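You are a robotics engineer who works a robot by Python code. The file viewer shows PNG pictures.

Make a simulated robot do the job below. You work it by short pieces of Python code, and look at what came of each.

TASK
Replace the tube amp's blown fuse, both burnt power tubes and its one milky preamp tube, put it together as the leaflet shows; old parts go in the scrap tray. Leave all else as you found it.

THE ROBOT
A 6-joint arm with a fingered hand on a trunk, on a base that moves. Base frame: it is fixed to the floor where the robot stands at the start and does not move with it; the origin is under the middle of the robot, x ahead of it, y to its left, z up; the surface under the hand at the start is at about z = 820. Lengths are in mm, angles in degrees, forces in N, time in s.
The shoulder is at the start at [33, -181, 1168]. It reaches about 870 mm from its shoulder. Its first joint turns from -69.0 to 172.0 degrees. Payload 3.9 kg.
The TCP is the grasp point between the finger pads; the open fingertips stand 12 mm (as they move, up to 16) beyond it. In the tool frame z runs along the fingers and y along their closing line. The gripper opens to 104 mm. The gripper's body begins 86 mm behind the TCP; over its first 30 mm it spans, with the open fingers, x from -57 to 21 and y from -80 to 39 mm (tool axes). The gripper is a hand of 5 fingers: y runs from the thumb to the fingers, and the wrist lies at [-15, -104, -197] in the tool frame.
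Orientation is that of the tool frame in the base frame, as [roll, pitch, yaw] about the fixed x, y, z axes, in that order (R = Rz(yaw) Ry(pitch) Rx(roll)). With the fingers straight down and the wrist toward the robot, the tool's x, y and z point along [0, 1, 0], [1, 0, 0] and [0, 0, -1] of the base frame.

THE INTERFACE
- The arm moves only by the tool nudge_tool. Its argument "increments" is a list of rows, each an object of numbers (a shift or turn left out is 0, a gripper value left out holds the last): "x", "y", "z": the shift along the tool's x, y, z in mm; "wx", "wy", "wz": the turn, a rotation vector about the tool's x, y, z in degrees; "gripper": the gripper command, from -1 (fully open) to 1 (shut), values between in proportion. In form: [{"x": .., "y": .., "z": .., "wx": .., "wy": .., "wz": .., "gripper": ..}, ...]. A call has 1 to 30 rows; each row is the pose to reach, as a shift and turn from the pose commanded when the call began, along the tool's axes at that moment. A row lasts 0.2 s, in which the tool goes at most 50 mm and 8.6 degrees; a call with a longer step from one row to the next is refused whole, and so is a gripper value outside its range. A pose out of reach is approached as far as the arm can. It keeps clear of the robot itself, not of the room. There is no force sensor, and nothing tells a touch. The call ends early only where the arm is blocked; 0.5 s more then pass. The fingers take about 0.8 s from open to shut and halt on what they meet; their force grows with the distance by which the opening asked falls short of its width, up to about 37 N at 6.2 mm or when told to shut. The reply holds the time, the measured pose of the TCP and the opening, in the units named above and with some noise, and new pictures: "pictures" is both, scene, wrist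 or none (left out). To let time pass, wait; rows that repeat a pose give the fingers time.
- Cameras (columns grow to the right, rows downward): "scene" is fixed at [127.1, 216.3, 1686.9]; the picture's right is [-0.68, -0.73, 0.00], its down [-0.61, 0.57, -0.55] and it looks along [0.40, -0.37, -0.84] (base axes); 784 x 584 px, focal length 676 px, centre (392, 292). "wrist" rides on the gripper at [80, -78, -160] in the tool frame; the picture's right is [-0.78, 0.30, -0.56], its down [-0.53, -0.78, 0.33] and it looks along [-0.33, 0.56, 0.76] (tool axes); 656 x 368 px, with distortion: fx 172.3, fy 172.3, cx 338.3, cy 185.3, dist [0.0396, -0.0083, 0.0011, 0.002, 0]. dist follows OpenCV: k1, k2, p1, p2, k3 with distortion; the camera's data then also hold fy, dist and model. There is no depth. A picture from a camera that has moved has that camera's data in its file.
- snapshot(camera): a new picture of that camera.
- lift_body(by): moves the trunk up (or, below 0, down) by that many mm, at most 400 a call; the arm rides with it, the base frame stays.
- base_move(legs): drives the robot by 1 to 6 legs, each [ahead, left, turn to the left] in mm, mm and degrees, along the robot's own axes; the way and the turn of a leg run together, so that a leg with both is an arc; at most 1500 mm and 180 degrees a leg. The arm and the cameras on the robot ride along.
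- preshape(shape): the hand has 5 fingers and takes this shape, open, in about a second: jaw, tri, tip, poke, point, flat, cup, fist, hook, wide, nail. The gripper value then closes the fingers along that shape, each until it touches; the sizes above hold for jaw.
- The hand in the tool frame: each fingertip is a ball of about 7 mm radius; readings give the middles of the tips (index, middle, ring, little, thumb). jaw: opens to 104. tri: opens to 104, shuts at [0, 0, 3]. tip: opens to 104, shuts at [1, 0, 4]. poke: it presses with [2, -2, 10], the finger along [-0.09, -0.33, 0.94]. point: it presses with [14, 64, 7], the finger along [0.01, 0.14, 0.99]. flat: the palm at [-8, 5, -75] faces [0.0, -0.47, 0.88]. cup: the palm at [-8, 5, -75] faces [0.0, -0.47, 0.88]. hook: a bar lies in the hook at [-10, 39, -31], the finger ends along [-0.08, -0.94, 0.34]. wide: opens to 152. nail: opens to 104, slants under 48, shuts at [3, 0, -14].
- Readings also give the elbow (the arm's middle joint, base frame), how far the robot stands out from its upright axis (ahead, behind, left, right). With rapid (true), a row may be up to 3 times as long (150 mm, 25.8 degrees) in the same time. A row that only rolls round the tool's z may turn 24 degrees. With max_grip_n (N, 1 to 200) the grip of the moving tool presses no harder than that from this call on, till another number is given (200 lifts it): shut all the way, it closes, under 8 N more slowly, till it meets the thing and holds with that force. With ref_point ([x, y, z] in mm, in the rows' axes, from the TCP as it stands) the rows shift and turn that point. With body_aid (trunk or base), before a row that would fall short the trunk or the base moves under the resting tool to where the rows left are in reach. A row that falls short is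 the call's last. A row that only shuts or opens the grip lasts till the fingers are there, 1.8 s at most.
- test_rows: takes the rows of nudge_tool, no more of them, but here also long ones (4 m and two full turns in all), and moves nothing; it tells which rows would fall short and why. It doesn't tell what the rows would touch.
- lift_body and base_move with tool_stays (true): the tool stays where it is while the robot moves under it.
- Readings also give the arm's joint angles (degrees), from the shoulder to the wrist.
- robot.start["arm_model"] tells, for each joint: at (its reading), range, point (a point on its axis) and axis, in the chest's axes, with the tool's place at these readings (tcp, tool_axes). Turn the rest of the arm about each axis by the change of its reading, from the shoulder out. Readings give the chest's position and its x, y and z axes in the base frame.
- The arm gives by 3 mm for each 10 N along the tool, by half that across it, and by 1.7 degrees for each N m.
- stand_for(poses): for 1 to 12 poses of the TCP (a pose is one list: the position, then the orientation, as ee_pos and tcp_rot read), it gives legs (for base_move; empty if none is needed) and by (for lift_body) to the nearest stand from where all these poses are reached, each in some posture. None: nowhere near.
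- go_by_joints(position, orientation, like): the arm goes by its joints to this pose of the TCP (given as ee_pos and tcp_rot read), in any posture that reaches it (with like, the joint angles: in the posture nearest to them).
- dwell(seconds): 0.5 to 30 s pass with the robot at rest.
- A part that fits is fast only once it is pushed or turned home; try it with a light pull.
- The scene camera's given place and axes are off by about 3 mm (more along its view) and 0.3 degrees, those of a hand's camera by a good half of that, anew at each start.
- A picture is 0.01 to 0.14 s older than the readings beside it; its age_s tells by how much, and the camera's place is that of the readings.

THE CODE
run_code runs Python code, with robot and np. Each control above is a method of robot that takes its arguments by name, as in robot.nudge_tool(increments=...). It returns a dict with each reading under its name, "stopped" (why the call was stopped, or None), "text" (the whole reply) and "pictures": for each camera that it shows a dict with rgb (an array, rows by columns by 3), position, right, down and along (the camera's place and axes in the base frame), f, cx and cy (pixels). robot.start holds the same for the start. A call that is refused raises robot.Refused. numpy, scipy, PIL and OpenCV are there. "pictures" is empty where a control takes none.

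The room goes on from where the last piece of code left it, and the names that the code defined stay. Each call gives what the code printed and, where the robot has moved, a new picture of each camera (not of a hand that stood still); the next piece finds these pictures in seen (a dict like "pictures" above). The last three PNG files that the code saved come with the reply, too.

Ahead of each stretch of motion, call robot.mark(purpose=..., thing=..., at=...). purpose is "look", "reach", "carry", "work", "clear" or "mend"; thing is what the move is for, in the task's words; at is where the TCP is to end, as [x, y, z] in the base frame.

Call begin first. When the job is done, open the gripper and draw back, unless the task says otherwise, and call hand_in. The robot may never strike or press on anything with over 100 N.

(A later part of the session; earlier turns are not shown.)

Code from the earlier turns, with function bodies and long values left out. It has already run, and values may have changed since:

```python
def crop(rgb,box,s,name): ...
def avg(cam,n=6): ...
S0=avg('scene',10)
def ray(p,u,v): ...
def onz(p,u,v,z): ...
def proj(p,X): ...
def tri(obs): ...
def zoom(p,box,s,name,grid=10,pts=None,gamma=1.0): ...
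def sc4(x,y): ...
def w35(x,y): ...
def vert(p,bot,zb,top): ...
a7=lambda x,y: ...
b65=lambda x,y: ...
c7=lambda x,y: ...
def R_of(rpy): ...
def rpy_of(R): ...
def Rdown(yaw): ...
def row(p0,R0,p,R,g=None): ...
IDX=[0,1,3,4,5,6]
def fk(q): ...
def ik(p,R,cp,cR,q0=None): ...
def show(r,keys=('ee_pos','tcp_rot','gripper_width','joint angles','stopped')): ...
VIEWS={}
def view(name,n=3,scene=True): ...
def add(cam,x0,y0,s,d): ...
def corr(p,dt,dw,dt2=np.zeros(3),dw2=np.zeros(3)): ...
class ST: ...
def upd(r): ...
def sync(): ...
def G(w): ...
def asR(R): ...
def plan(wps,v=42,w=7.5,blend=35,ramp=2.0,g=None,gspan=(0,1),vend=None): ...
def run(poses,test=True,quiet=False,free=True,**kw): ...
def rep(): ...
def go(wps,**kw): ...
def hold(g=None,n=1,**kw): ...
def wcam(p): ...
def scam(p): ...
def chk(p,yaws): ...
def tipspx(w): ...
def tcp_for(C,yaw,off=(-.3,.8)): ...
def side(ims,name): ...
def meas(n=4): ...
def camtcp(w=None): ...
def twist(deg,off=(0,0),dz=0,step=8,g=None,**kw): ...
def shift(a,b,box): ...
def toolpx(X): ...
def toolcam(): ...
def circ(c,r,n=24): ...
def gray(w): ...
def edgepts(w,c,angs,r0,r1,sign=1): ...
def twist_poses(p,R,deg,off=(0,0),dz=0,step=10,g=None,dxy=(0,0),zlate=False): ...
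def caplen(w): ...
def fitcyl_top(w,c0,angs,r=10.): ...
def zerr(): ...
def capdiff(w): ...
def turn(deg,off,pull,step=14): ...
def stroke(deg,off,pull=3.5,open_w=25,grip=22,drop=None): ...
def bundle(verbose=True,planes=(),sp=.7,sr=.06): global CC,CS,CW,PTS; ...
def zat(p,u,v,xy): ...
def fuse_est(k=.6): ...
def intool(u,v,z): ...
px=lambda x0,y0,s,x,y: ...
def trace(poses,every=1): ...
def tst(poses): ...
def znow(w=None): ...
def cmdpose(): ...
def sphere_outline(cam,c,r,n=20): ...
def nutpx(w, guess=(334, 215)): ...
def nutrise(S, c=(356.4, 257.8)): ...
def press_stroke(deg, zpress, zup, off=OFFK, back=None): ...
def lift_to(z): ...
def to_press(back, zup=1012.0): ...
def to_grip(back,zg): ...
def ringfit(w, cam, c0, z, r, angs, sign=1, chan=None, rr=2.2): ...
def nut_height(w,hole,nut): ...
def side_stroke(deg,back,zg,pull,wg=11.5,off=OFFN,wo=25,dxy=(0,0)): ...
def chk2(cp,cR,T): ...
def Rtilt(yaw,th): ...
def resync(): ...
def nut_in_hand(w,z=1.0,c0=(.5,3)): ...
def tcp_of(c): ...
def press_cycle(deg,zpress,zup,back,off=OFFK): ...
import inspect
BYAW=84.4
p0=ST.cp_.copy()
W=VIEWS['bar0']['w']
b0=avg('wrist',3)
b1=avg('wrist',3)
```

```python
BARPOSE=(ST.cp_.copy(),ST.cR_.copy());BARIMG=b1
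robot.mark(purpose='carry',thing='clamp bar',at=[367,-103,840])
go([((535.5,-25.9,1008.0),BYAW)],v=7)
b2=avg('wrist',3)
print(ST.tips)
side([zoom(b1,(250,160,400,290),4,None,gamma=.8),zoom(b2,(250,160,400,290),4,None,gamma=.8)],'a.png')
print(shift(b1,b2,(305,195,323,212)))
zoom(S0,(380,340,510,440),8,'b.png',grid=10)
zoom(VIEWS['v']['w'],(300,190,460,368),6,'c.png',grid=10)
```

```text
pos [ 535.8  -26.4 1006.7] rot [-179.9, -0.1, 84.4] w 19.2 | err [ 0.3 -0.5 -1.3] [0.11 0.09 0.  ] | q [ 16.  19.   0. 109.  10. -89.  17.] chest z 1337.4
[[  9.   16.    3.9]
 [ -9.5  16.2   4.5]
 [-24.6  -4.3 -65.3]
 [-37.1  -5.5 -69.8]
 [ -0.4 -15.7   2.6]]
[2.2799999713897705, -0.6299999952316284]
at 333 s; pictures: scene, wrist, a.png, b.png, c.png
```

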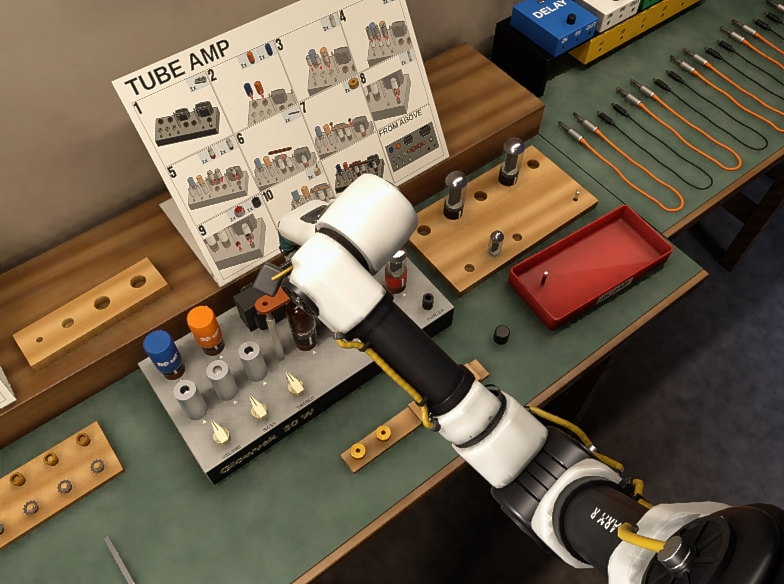

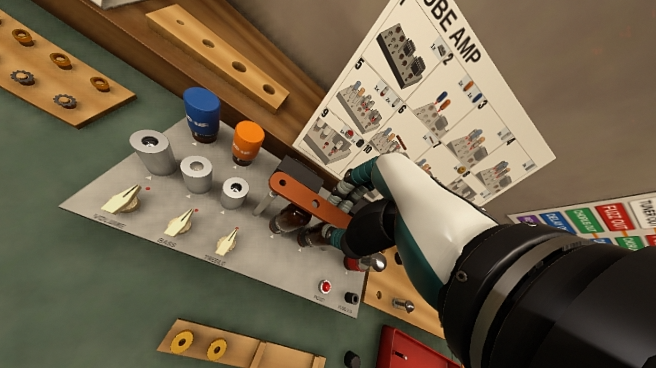

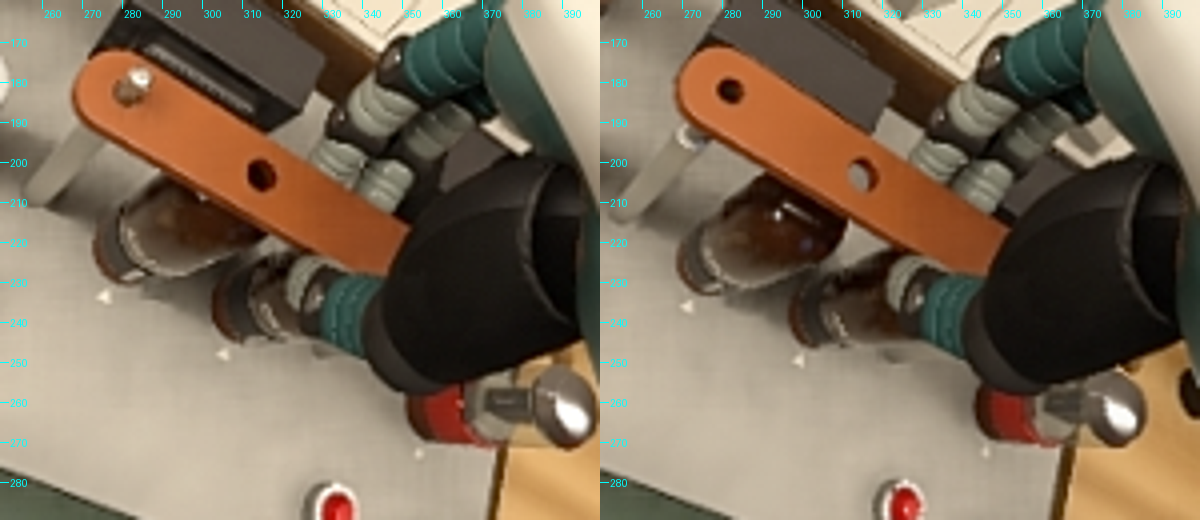

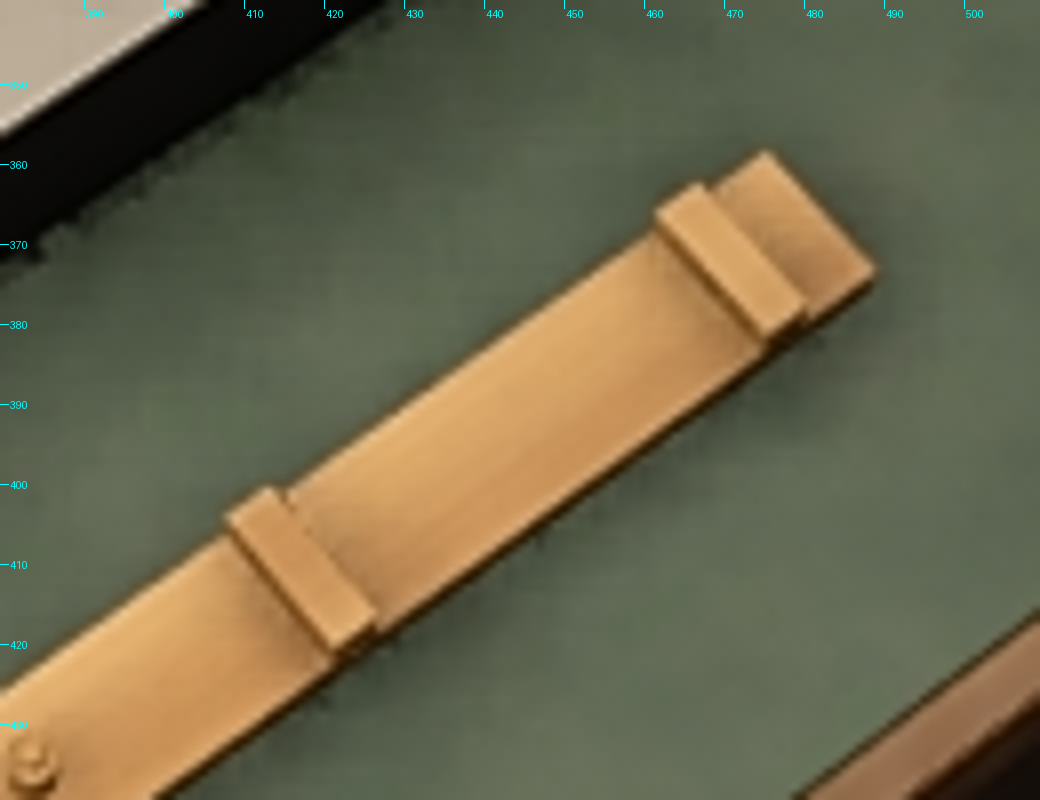

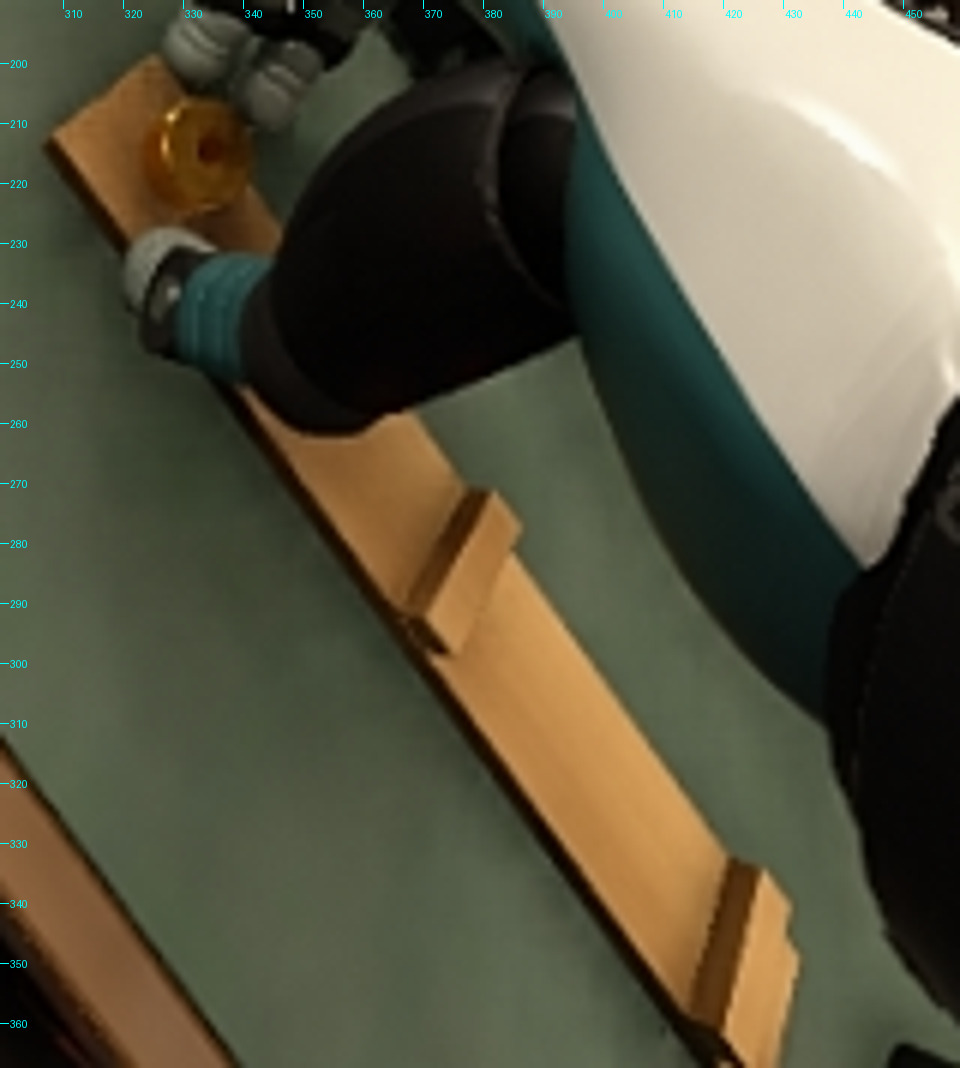

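```python
Wv=VIEWS['v']['w']
for s,w in [((407.3,403.5),(381.2,270.8)),((413,399.9),(386,276.8)),((426.2,415.7),(374,298.5)),((420.6,419.7),(369.5,292)),((461,365.8),(426.3,334.2)),((466.6,362.1),(431,340.5))]:
    try: print(tri([(CC['S'],*s),(Wv,*w)]))
    except Exception as e: print('e',e)
for s in [(407.3,403.5),(413,399.9),(426.2,415.7),(420.6,419.7),(461,365.8),(466.6,362.1),(480,377.5),(474.8,381.4)]:
    print(onz(CC['S'],*s,834))
for z in (1010,900,840): chk((367,-103,z),[84.4])
chk((440,-70,1015),[84.4])
```

```text
(array([391.9, -54.3, 827.3]), [0.77, 0.77])
(array([390.2, -63.1, 829. ]), [1.06, 1.06])
(array([361.7, -62.1, 824.7]), [0.24, 0.24])
(array([362.5, -52.2, 825.4]), [0.19, 0.19])
(array([ 380.4, -148.6,  831.3]), [0.14, 0.14])
(array([ 379.3, -158.5,  831.5]), [0.4, 0.4])
[389.1 -52.6 834. ]
[387.7 -61.9 834. ]
[359.  -59.1 834. ]
[360.  -49.6 834. ]
[ 379.5 -147.5  834. ]
[ 378.2 -157.5  834. ]
[ 348.8 -153.9  834. ]
[ 349.6 -144.2  834. ]
(367, -103, 1010)  84.4:X
(367, -103, 900)  84.4:[-37.  55. 122.  12. -49.  54.]
(367, -103, 840)  84.4:[-29.  38. 112.  12. -48.  36.]
(440, -70, 1015)  84.4:[-11.  52. 129.  28. -76.  44.]
at 333 s; pictures: none, as the robot has not moved
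```

```python
RESTC=np.array([367.8,-104.5])
P=plan([((480,-42,1008),BYAW,40),((385,-92,915),BYAW,40),((367.8,-104.5,880),BYAW,20),((367.8,-104.5,852),BYAW)],v=36)
print(tst(P))
q=ST.q
for p,R,g in P:
    q,e,_=ik(p,R,ST.cp,ST.cR,q);print(p.round(0),q[IDX].round(0),round(e,1))
```

```text
['every row is in reach']
[ 527.  -28. 1008.] [ 15.  21. 111.  12. -89.  18.] 0.0
[ 503.  -35. 1008.] [ 10.  25. 116.  15. -89.  21.] 0.0
[474. -46. 998.] [  2.  31. 121.  18. -86.  27.] 0.0
[450. -58. 979.] [ -6.  37. 124.  20. -79.  32.] 0.0
[428. -69. 957.] [-14.  42. 124.  20. -71.  37.] 0.0
[406. -81. 936.] [-22.  47. 124.  18. -63.  42.] 0.0
[386. -92. 913.] [-29.  50. 123.  16. -56.  47.] 0.0
[ 371. -102.  885.] [-32.  48. 120.  13. -51.  46.] 0.0
[ 368. -104.  861.] [-31.  42. 116.  13. -49.  41.] 0.0
[ 368. -104.  852.] [-30.  40. 114.  12. -48.  39.] 0.0
at 333 s; pictures: scene, wrist
```

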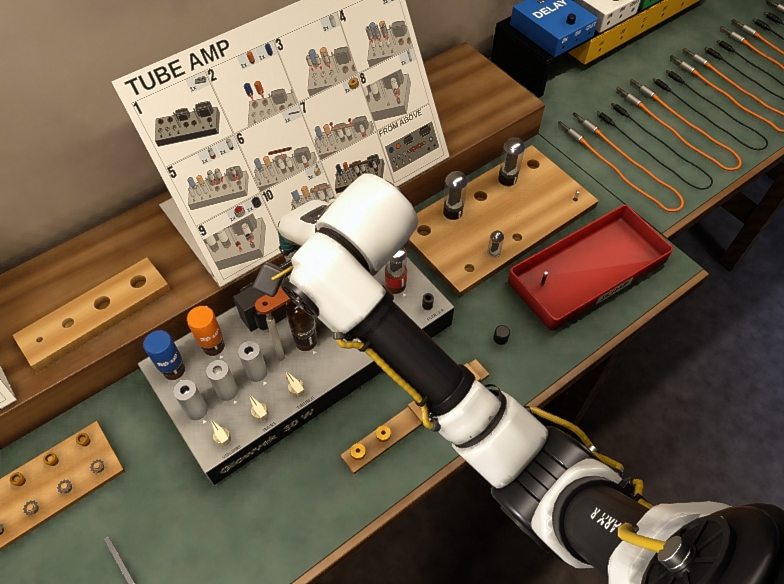

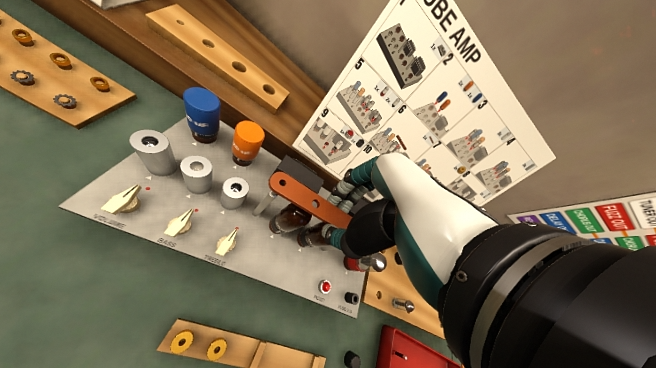

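```python
run(P)
view('bar1');W=VIEWS['bar1']['w']
print(camtcp(W)[0])
zoom(W,(180,100,420,300),5,'a.png',grid=10,gamma=.8)
```

```text
pos [ 368.4 -105.2  852.2] rot [-179.9, -0.1, 84.4] w 17.9 | err [ 0.6 -0.7  0.2] [0.11 0.09 0.  ] | q [-30.  40.   0. 115.  12. -49.  39.] chest z 1337.5
[ 367.7 -104.9  852. ]
at 337 s; pictures: scene, wrist, a.png
```

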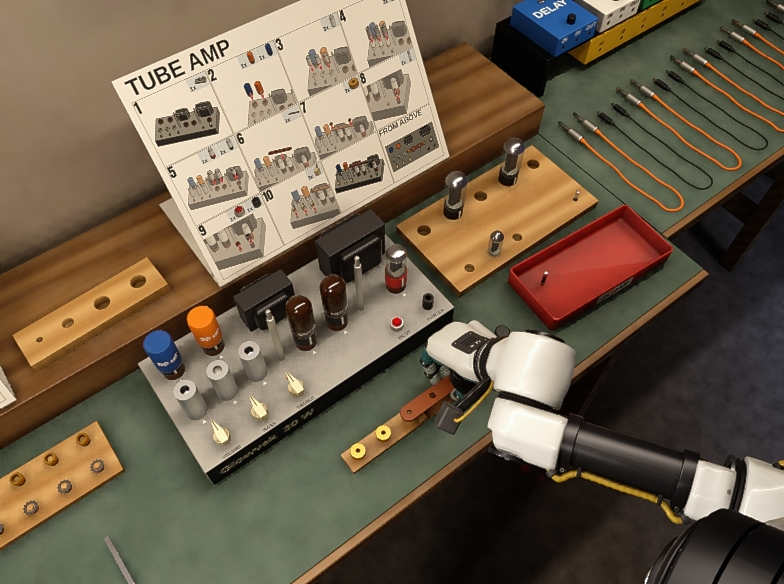

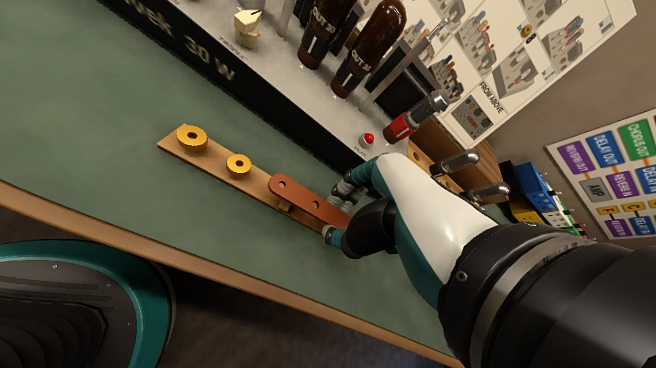

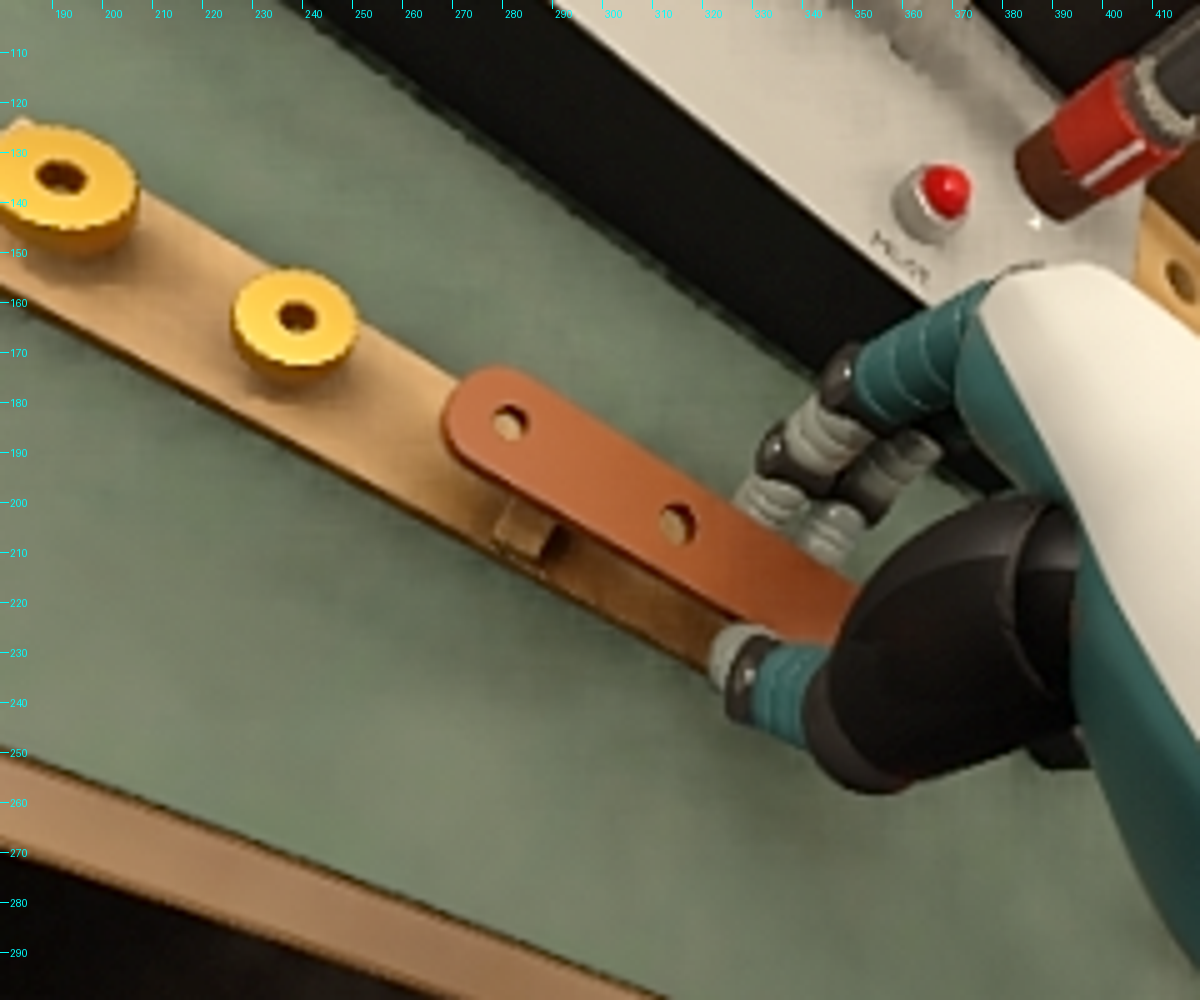

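```python
for z in (833,835,837): print(z,onz(W,278.3,206.3,z),onz(W,286.8,211.3,z))
print(onz(W,240,186.5,828),onz(W,300,221.5,828))
b3=W
go([((368.0,-104.5,841.0),BYAW)],v=6)
b4=avg('wrist',4)
print(ST.tips,camtcp(b4)[0])
side([zoom(b3,(250,160,380,260),5,None,gamma=.8),zoom(b4,(250,160,380,260),5,None,gamma=.8)],'a.png')
```

```text
833 [359.6 -47.3 833. ] [358.3 -57.5 833. ]
835 [358.9 -47.  835. ] [357.6 -57.  835. ]
837 [358.2 -46.7 837. ] [357.  -56.6 837. ]
[364.4  -6.9 828. ] [355.4 -76.5 828. ]
pos [ 368.9 -104.7  842.1] rot [180.0, -0.1, 84.4] w 17.9 | err [ 0.9 -0.2  1.1] [ 0.1  -0.01 -0.  ] | q [-28.  38.   0. 113.  12. -48.  37.] chest z 1337.5
[[  8.4  15.3   3.9]
 [ -9.3  15.7   3.8]
 [-24.6  -4.3 -65.3]
 [-37.1  -5.5 -69.8]
 [ -1.5 -17.1   3.2]] [ 369.3 -105.3  841.8]
at 338 s; pictures: scene, wrist, a.png
```

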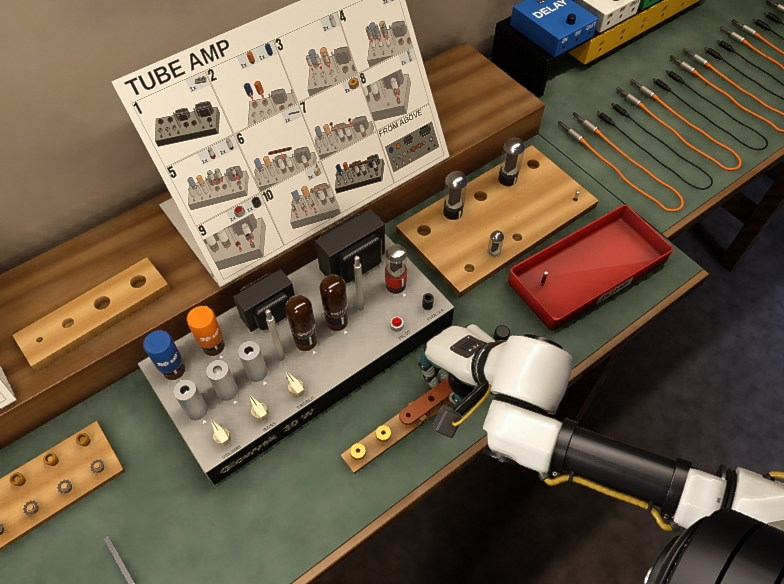

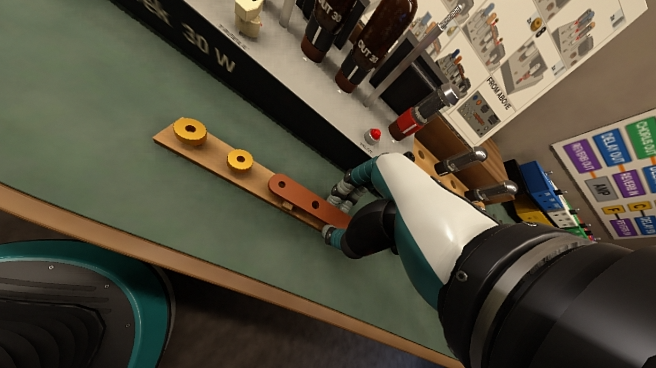

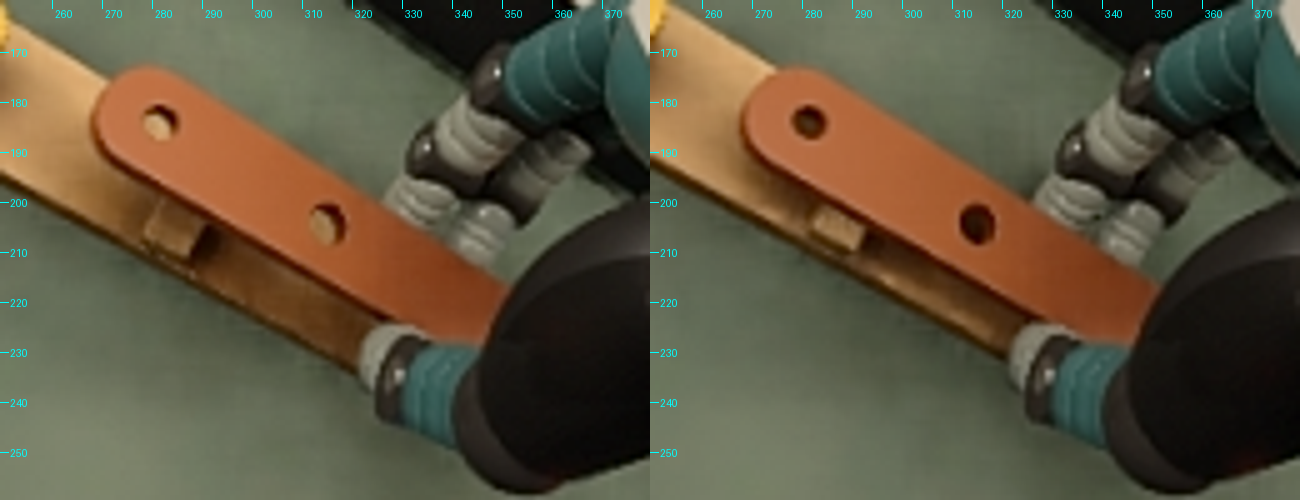

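```python
go([((368.0,-104.5,838.7),BYAW)],v=4)
b5=avg('wrist',4)
print(ST.tips,camtcp(b5)[0],shift(b4,b5,(150,110,260,190)))
robot.mark(purpose='clear',thing='clamp bar',at=[368,-104.5,838.7])
hold(G(34))
b6=avg('wrist',4)
print(ST.tips,camtcp(b6)[0],shift(b5,b6,(150,110,260,190)))
side([zoom(b5,(250,160,380,260),5,None,gamma=.8),zoom(b6,(250,160,380,260),5,None,gamma=.8)],'a.png')
BARREST=(ST.cp_.copy(),ST.cR_.copy())
S1=avg('scene',6)
zoom(S1,(130,220,450,440),4,'b.png',grid=20,gamma=.8)
zoom(b6,(280,0,460,150),6,'c.png',grid=10,gamma=.7)
```

```text
pos [ 368.9 -103.8  838.9] rot [180.0, 0.0, 84.4] w 18.3 | err [0.9 0.7 0.2] [-0. -0.  0.] | q [-28.  37.   0. 113.  11. -48.  36.] chest z 1337.6
[[  8.4  15.3   3.9]
 [ -9.3  15.7   3.8]
 [-24.6  -4.3 -65.3]
 [-37.1  -5.5 -69.8]
 [ -1.5 -17.1   3.2]] [ 369.3 -105.   839.7] [0.8700000047683716, -0.75]
pos [ 367.3 -104.4  839.7] rot [-179.9, -0.1, 84.4] w 34.4 | err [-0.7  0.1  1. ] [0.11 0.09 0.  ] | q [-28.  37.   0. 112.  12. -48.  36.] chest z 1337.5
[[  8.6  24.1   4.2]
 [ -9.5  24.    3.4]
 [-24.3  -6.1 -56.4]
 [-36.5  -8.6 -63.2]
 [  0.5 -25.6   3.4]] [ 367.3 -104.1  839.1] [0.27000001072883606, -1.1200000047683716]
at 340 s; pictures: scene, wrist, a.png, b.png, c.png
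```

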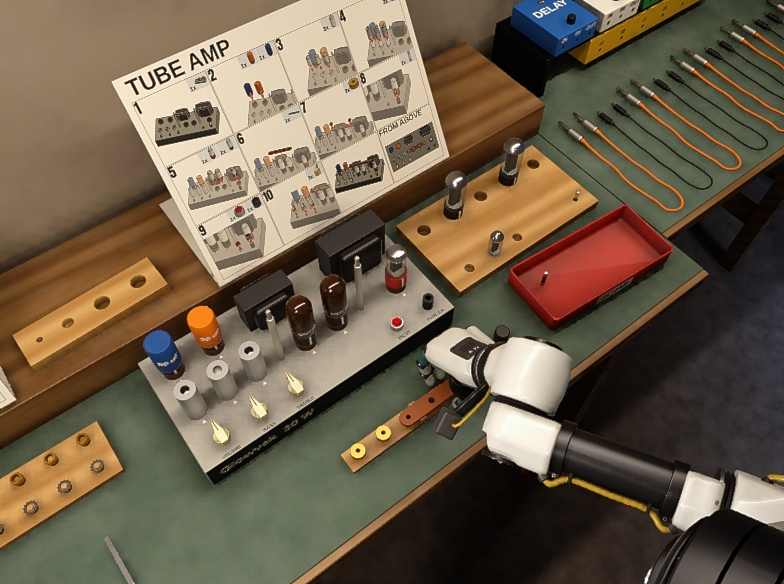

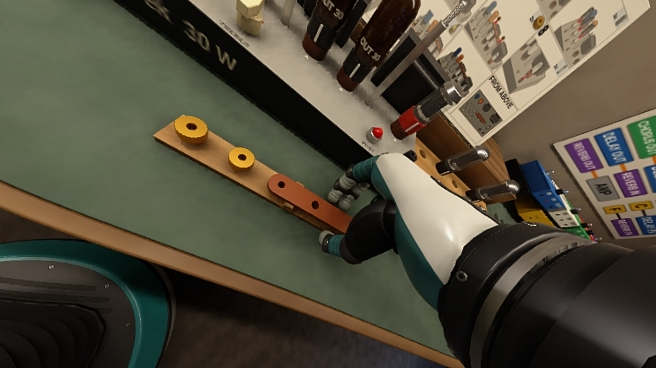

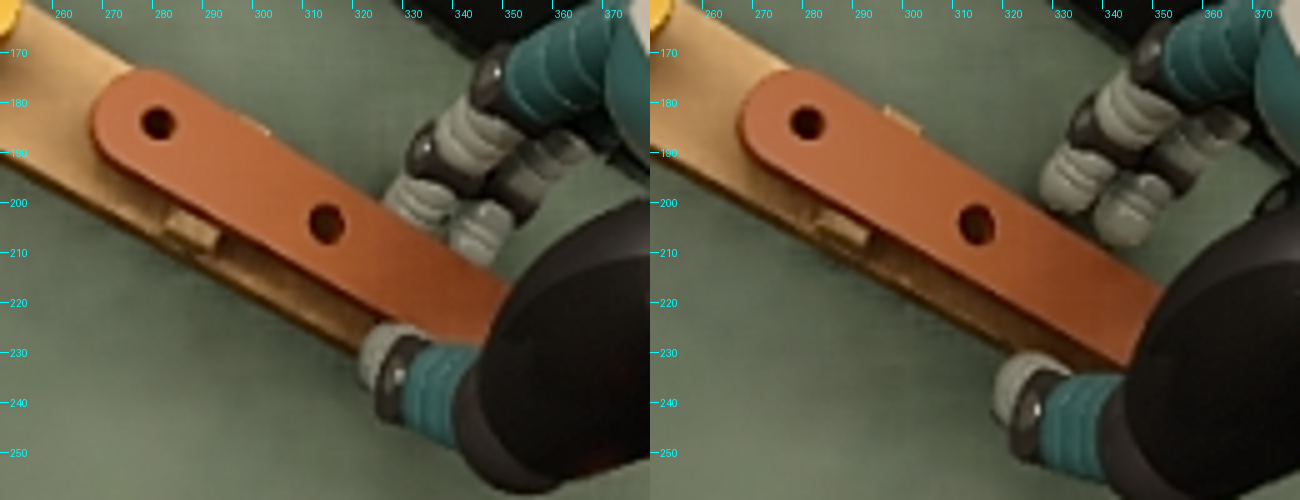

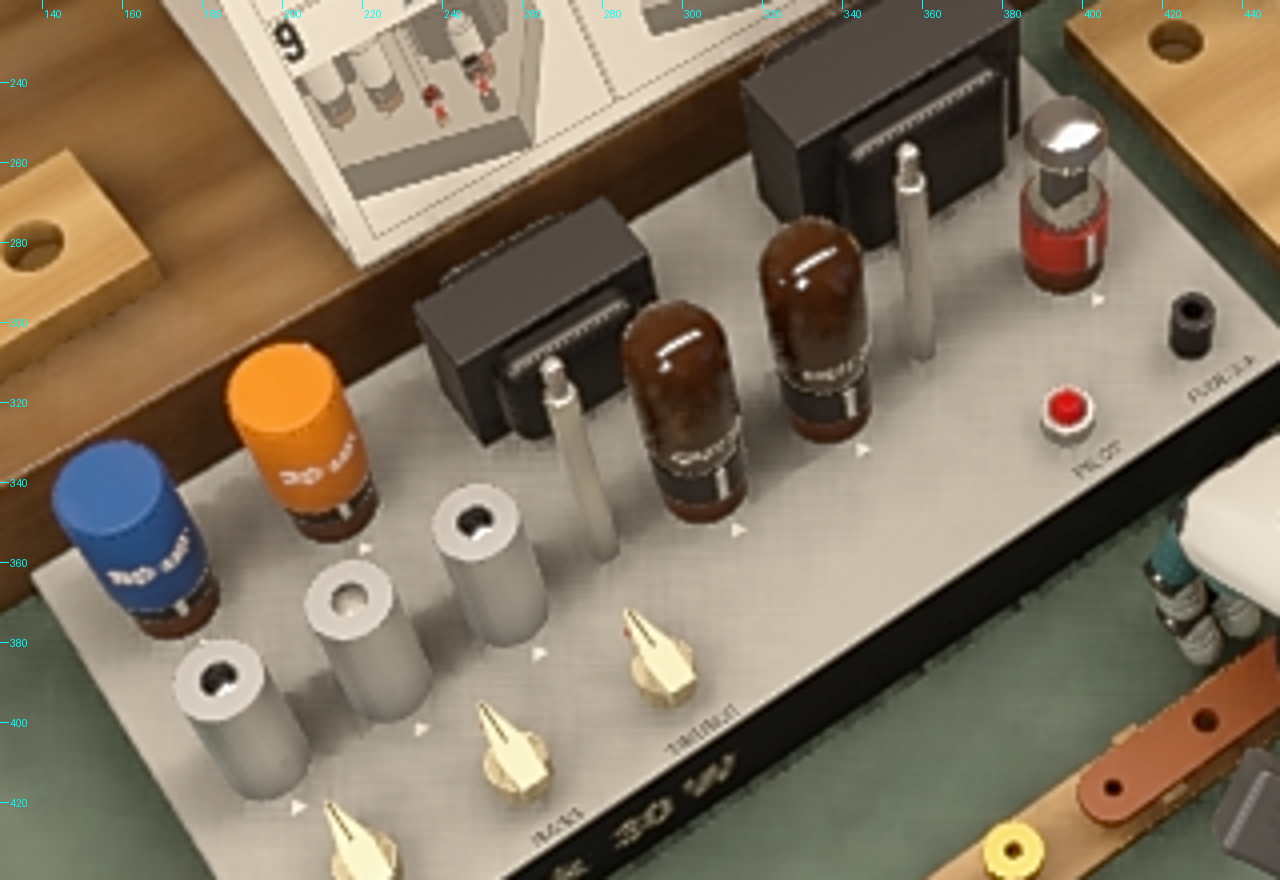

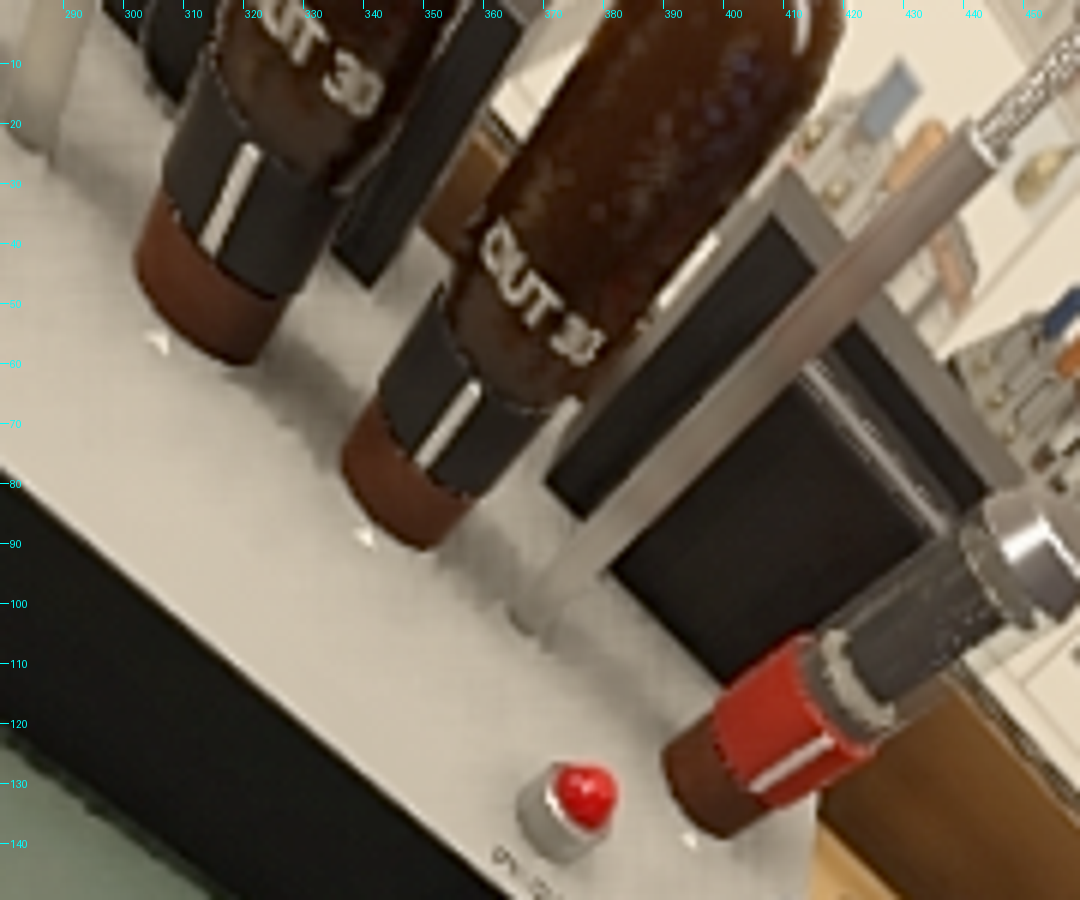

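```python
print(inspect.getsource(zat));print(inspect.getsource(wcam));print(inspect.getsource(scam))
T1=np.array([538.3,-0.5]);T2=np.array([533.2,-52.1]);AF=np.array([-np.cos(np.radians(5.7)),np.sin(np.radians(5.7))])
VIEWS['bar2']=dict(w=b6,s=S1)
for T,uv in [(T2,(349.5,77)),(T2,(359,63.5)),(T1,(314.3,41.5)),(T1,(321.6,23.5))]:
    print(zat(b6,*uv,*(T+15*AF)) if True else 0)
```

```text
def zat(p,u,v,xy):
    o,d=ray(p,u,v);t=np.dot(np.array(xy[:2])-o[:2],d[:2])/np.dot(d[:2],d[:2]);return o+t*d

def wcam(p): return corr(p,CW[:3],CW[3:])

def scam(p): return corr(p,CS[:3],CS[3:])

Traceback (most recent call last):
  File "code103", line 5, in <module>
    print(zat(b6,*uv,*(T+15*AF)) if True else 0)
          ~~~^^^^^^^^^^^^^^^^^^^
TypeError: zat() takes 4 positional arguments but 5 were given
at 340 s; pictures: none, as the robot has not moved
```

```python
for T,uv in [(T2,(349.5,77)),(T2,(359,63.5)),(T1,(314.3,41.5)),(T1,(321.6,23.5))]:
    print(zat(wcam(b6),*uv,T+15*AF))
for T,uv in [(T2,(341.9,323)),(T2,(341.5,316)),(T1,(310.3,343.5)),(T1,(309.5,336.5))]:
    print(zat(CC['S'],*uv,T+15*AF))
def tubemodel(cam,T,ztop,r,zs):
    P=[proj(cam,circ((T[0],T[1],z),rr,36)) for z,rr in zs]
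    o=np.array(cam['position']);c=np.array([T[0],T[1],ztop-r]);d=c-o;L=np.linalg.norm(d);d/=L
    a=np.cross(d,[0,0,1]);a/=np.linalg.norm(a);b=np.cross(d,a)
    t=np.linspace(0,2*np.pi,40)[:,None];k=np.sqrt(1-(r/L)**2)
    P.append(proj(cam,c-d*r*r/L+r*k*(np.cos(t)*a+np.sin(t)*b)))
    return np.concatenate(P)
pts=np.concatenate([tubemodel(CC['S'],T,977,15.5,[(873.6,14),(889,15),(909,15)]) for T in (T1,T2)])
a=zoom(S1,(275,265,360,360),9,None,pts=pts,gamma=.8)
Wv=VIEWS['v']['w']
pts=np.concatenate([tubemodel(wcam(Wv),T,977,15.5,[(873.6,14),(889,15),(909,15)]) for T in (T1,T2)])
b=zoom(Wv,(400,80,570,220),6,None,pts=pts,gamma=.7)
a.save('a.png');b.save('b.png')
pts=np.concatenate([tubemodel(wcam(b3),T,977,15.5,[(873.6,14),(889,15),(909,15)]) for T in (T1,T2)])
zoom(b3,(280,0,460,150),6,'c.png',pts=pts,gamma=.7)
```

```text
[518.3 -50.2 889.8]
[518.4 -49.9 907.9]
[523.3   1.4 889.9]
[523.3   2.1 908. ]
[518.5 -50.3 891.1]
[518.1 -50.8 909.4]
[523.5   1.2 889.9]
[523.1   0.4 908.6]
at 340 s; pictures: a.png, b.png, c.png
```

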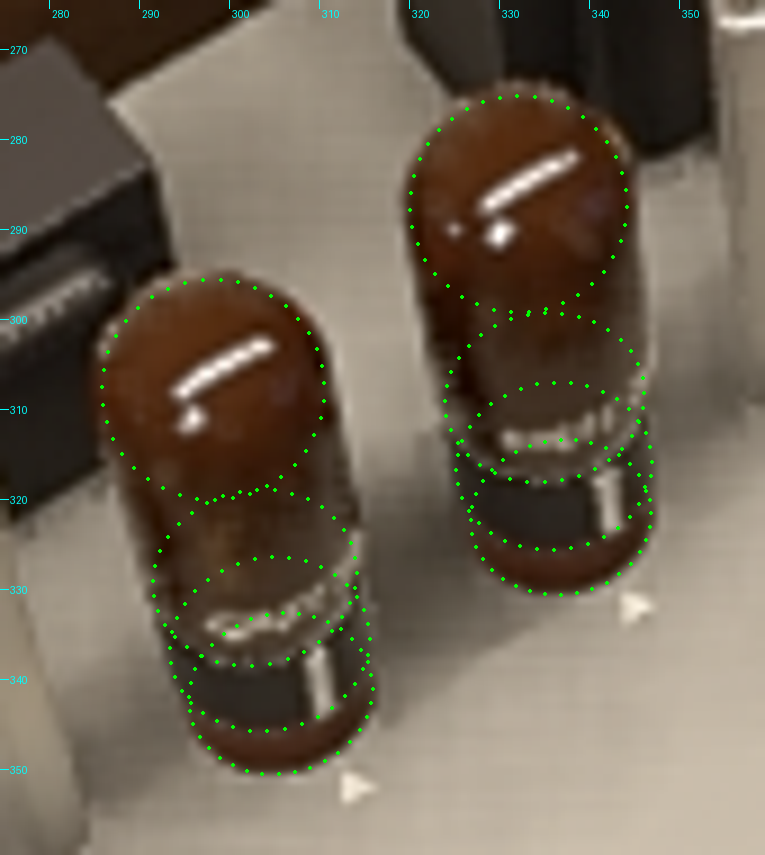

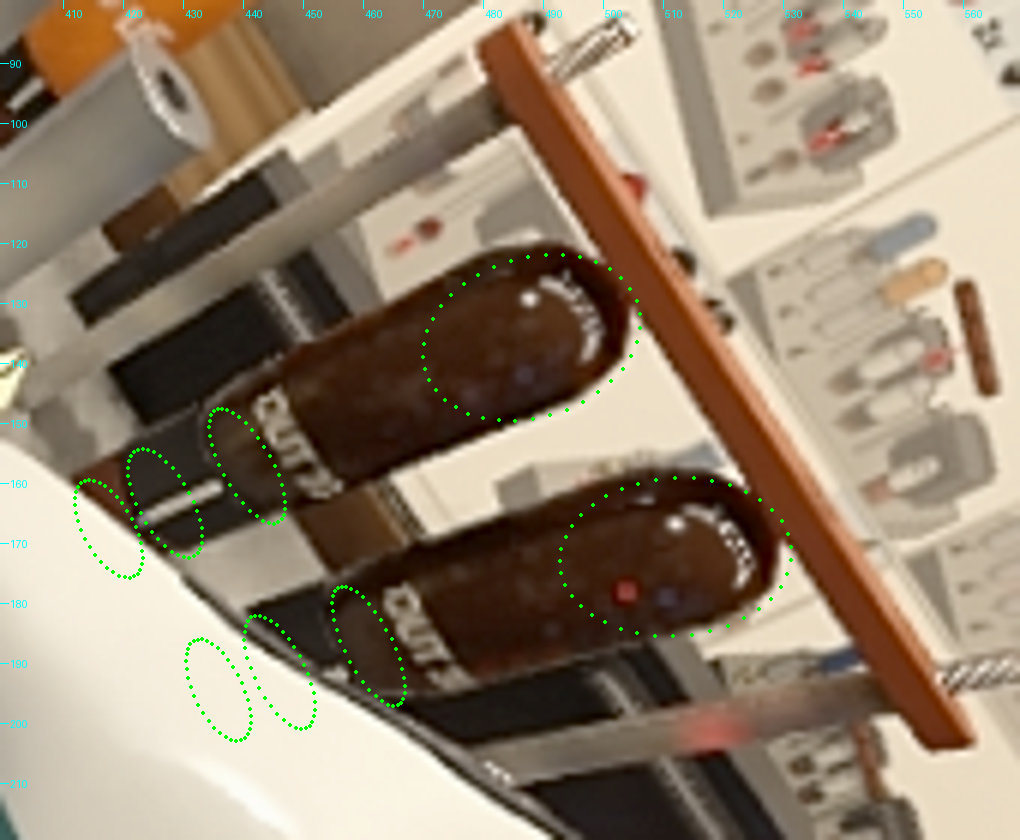

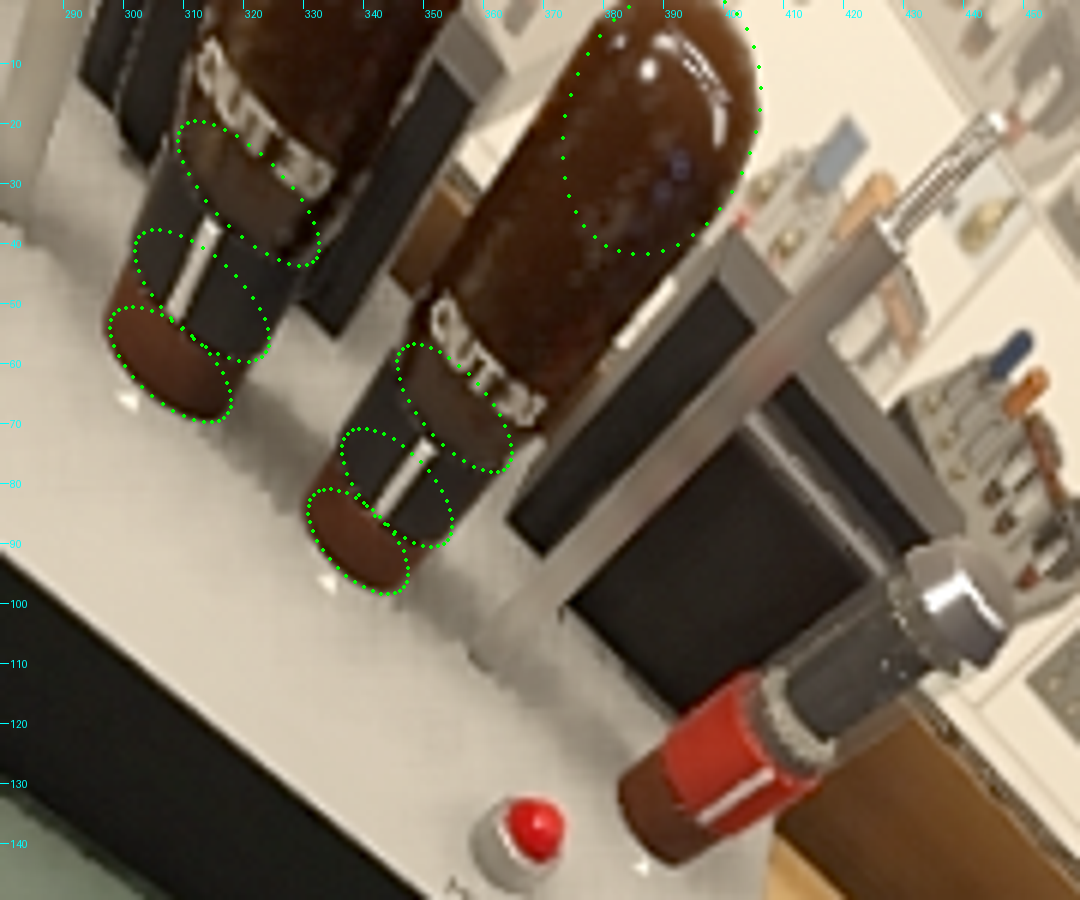

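```python
TR0=np.array([385.5,-305.]);TRA=np.array([np.cos(np.radians(-99.6)),np.sin(np.radians(-99.6))]);TRL=np.array([-TRA[1],TRA[0]])
def trayp(a,l,z): return np.r_[TR0+a*TRA+l*TRL,z]
print(TRL)
for a,l in [(90,-17),(90,17),(75,17),(60,0)]:
    for yaw,th in [(80,55),(70,55),(80,62),(60,55)]:
        q,e,_=ik(trayp(a,l,873),Rtilt(yaw,th),ST.cp,ST.cR,ST.q);print(a,l,yaw,th,trayp(a,l,873).round(0),q[IDX].round(0),round(e,1))
chk((533,-52,953),[84,100,110,117,125]);chk((533,-52,1010),[84,100,110,117,125])
print(robot.start['arm_model'])
```

```text
[ 1.  -0.2]
90 -17 80 55 [ 354. -391.  873.] [-23.  46.  79. -29. -48.  41.] 0.0
90 -17 70 55 [ 354. -391.  873.] [-15.  42.  76. -27. -57.  37.] 0.0
90 -17 80 62 [ 354. -391.  873.] [-20.  42.  75. -39. -49.  40.] 0.0
90 -17 60 55 [ 354. -391.  873.] [ -7.  39.  71. -27. -65.  36.] 0.0
90 17 80 55 [ 387. -397.  873.] [-14.  43.  72. -29. -45.  34.] 0.0
90 17 70 55 [ 387. -397.  873.] [ -7.  39.  69. -29. -54.  32.] 0.0
90 17 80 62 [ 387. -397.  873.] [-12.  40.  68. -40. -46.  36.] 0.0
90 17 60 55 [ 387. -397.  873.] [  1.  36.  63. -30. -61.  33.] 0.0
75 17 80 55 [ 390. -382.  873.] [-14.  42.  74. -30. -47.  33.] 0.0
75 17 70 55 [ 390. -382.  873.] [ -7.  38.  71. -30. -56.  32.] 0.0
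75 17 80 62 [ 390. -382.  873.] [-12.  38.  70. -40. -48.  34.] 0.0
75 17 60 55 [ 390. -382.  873.] [  1.  35.  64. -31. -63.  32.] 0.0
60 0 80 55 [ 375. -364.  873.] [-18.  42.  80. -30. -51.  34.] 0.0
60 0 70 55 [ 375. -364.  873.] [-10.  38.  76. -30. -59.  33.] 0.0
60 0 80 62 [ 375. -364.  873.] [-15.  38.  75. -40. -52.  35.] 0.0
60 0 60 55 [ 375. -364.  873.] [ -3.  34.  70. -31. -67.  33.] 0.0
(533, -52, 953)  84:[ 12.  22. 103.  13. -78.  17.] 100:[ 11.  28. 102.  28. -75.   3.] 110:[ 12.  32. 101.  38. -74.  -7.] 117:[ 13.  33.  99.  44. -75. -14.] 125:[ 15.  35.  97.  50. -76. -23.]
(533, -52, 1010)  84:[ 15.  25. 108.  16. -87.  19.] 100:[ 14.  32. 108.  31. -83.   7.] 110:[ 15.  36. 106.  41. -81.  -2.] 117:[ 16.  37. 105.  47. -81.  -9.] 125:[ 17.  39. 102.  54. -81. -17.]
{'at': [28.79, 53.55, 0.0, 99.61, 52.0, -82.58, 7.66], 'range': [[-66.0, 170.0], [-23.0, 147.0], [0.0, 0.0], [2.0, 144.0], [-164.0, 164.0], [-115.0, 115.0], [-172.0, 172.0]], 'point': [[38.4, -107.0, 1.4], [38.3, -176.7, 1.7], [66.8, -256.8, -49.7], [159.3, -443.6, -155.1], [251.2, -454.2, -113.3], [425.4, -487.3, 8.5], [462.3, -487.6, -32.3]], 'axis': [[-0.0003, -1.0, 0.0039], [-0.8758, -0.0016, -0.4828], [0.0, 0.0, 0.0], [-0.3885, -0.5912, 0.7068], [0.8157, 0.1361, 0.5623], [0.0985, -0.9904, 0.0968], [0.6707, -0.0058, -0.7417]], 'slides': [False, False, False, False, False, False, False], 'tcp': [547.0, -473.7, -178.7], 'tool_axes': [[0.0004, 1.0, -0.0075], [0.996, 0.0003, 0.0892], [0.0892, -0.0075, -0.996]]}
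at 340 s; pictures: none, as the robot has not moved
```

```python
OFFT=(-.3,.9)
pg=tcp_for((T2[0],T2[1],953),116,OFFT)
robot.mark(purpose='reach',thing='burnt power tube (right)',at=pg.round(1).tolist())
p0=ST.cp_.copy()
P=plan([((p0[0],p0[1],880),BYAW,20),((400,-85,935),92,40),((470,-58,1008),108,40),((pg[0],pg[1],1010),116,18),(pg,116)],v=40,g=G(54),gspan=(.2,.6))
trace(P);print(tst(P))
run(P)
view('t2a');W=VIEWS['t2a']['w']
pts=tubemodel(wcam(W),T2,977.5,16,[(888.6,15),(909.6,15),(950,16)])
zoom(W,(250,140,420,300),6,'a.png',pts=pts,gamma=.7)
print(camtcp(W)[0],ST.tips)
```

```text
[ 368. -104.  848.] [-29.  39. 113.  12. -48.  37.] e0 elbow[ -42. -152. 1099.]
[ 370. -104.  875.] [-31.  45. 118.  14. -50.  43.] e0 elbow[ -36. -177. 1124.]
[383. -95. 906.] [-30.  51. 121.  18. -52.  44.] e0 elbow[ -18. -198. 1145.]
[402. -85. 934.] [-27.  55. 123.  24. -54.  40.] e0 elbow[   4. -209. 1157.]
[424. -76. 960.] [-21.  56. 124.  32. -58.  33.] e0 elbow[  27. -210. 1156.]
[448. -67. 985.] [-12.  54. 123.  40. -63.  23.] e0 elbow[  52. -200. 1144.]
[ 476.  -59. 1004.] [ -1.  49. 119.  45. -71.  11.] e0 elbow[  86. -175. 1120.]
[ 510.  -54. 1009.] [ 10.  41. 111.  46. -78.  -1.] e0 elbow[ 126. -140. 1098.]
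[532. -52. 990.] [ 14.  36. 103.  45. -78.  -9.] e0 elbow[ 147. -113. 1086.]
[532. -52. 963.] [ 13.  34. 101.  44. -75. -12.] e0 elbow[ 141. -104. 1078.]
[532. -52. 953.] [ 12.  33. 100.  43. -74. -13.] e0 elbow[ 140. -101. 1075.]
['every row is in reach']
pos [532.7 -51.7 950.4] rot [179.9, 0.0, 116.1] w 52.9 | err [ 0.44  0.52 -2.6 ] [ 0.04 -0.09  0.1 ] | q [ 12.  33.   0. 101.  43. -74. -12.] chest z 1338.0
[531.9 -52.5 950.9] [[  8.6  33.7   4. ]
 [ -8.6  34.1   3.7]
 [-25.   -7.5 -56.2]
 [-36.8  -9.1 -62.3]
 [  0.1 -35.8   2.8]]
at 343 s; pictures: scene, wrist, a.png
```

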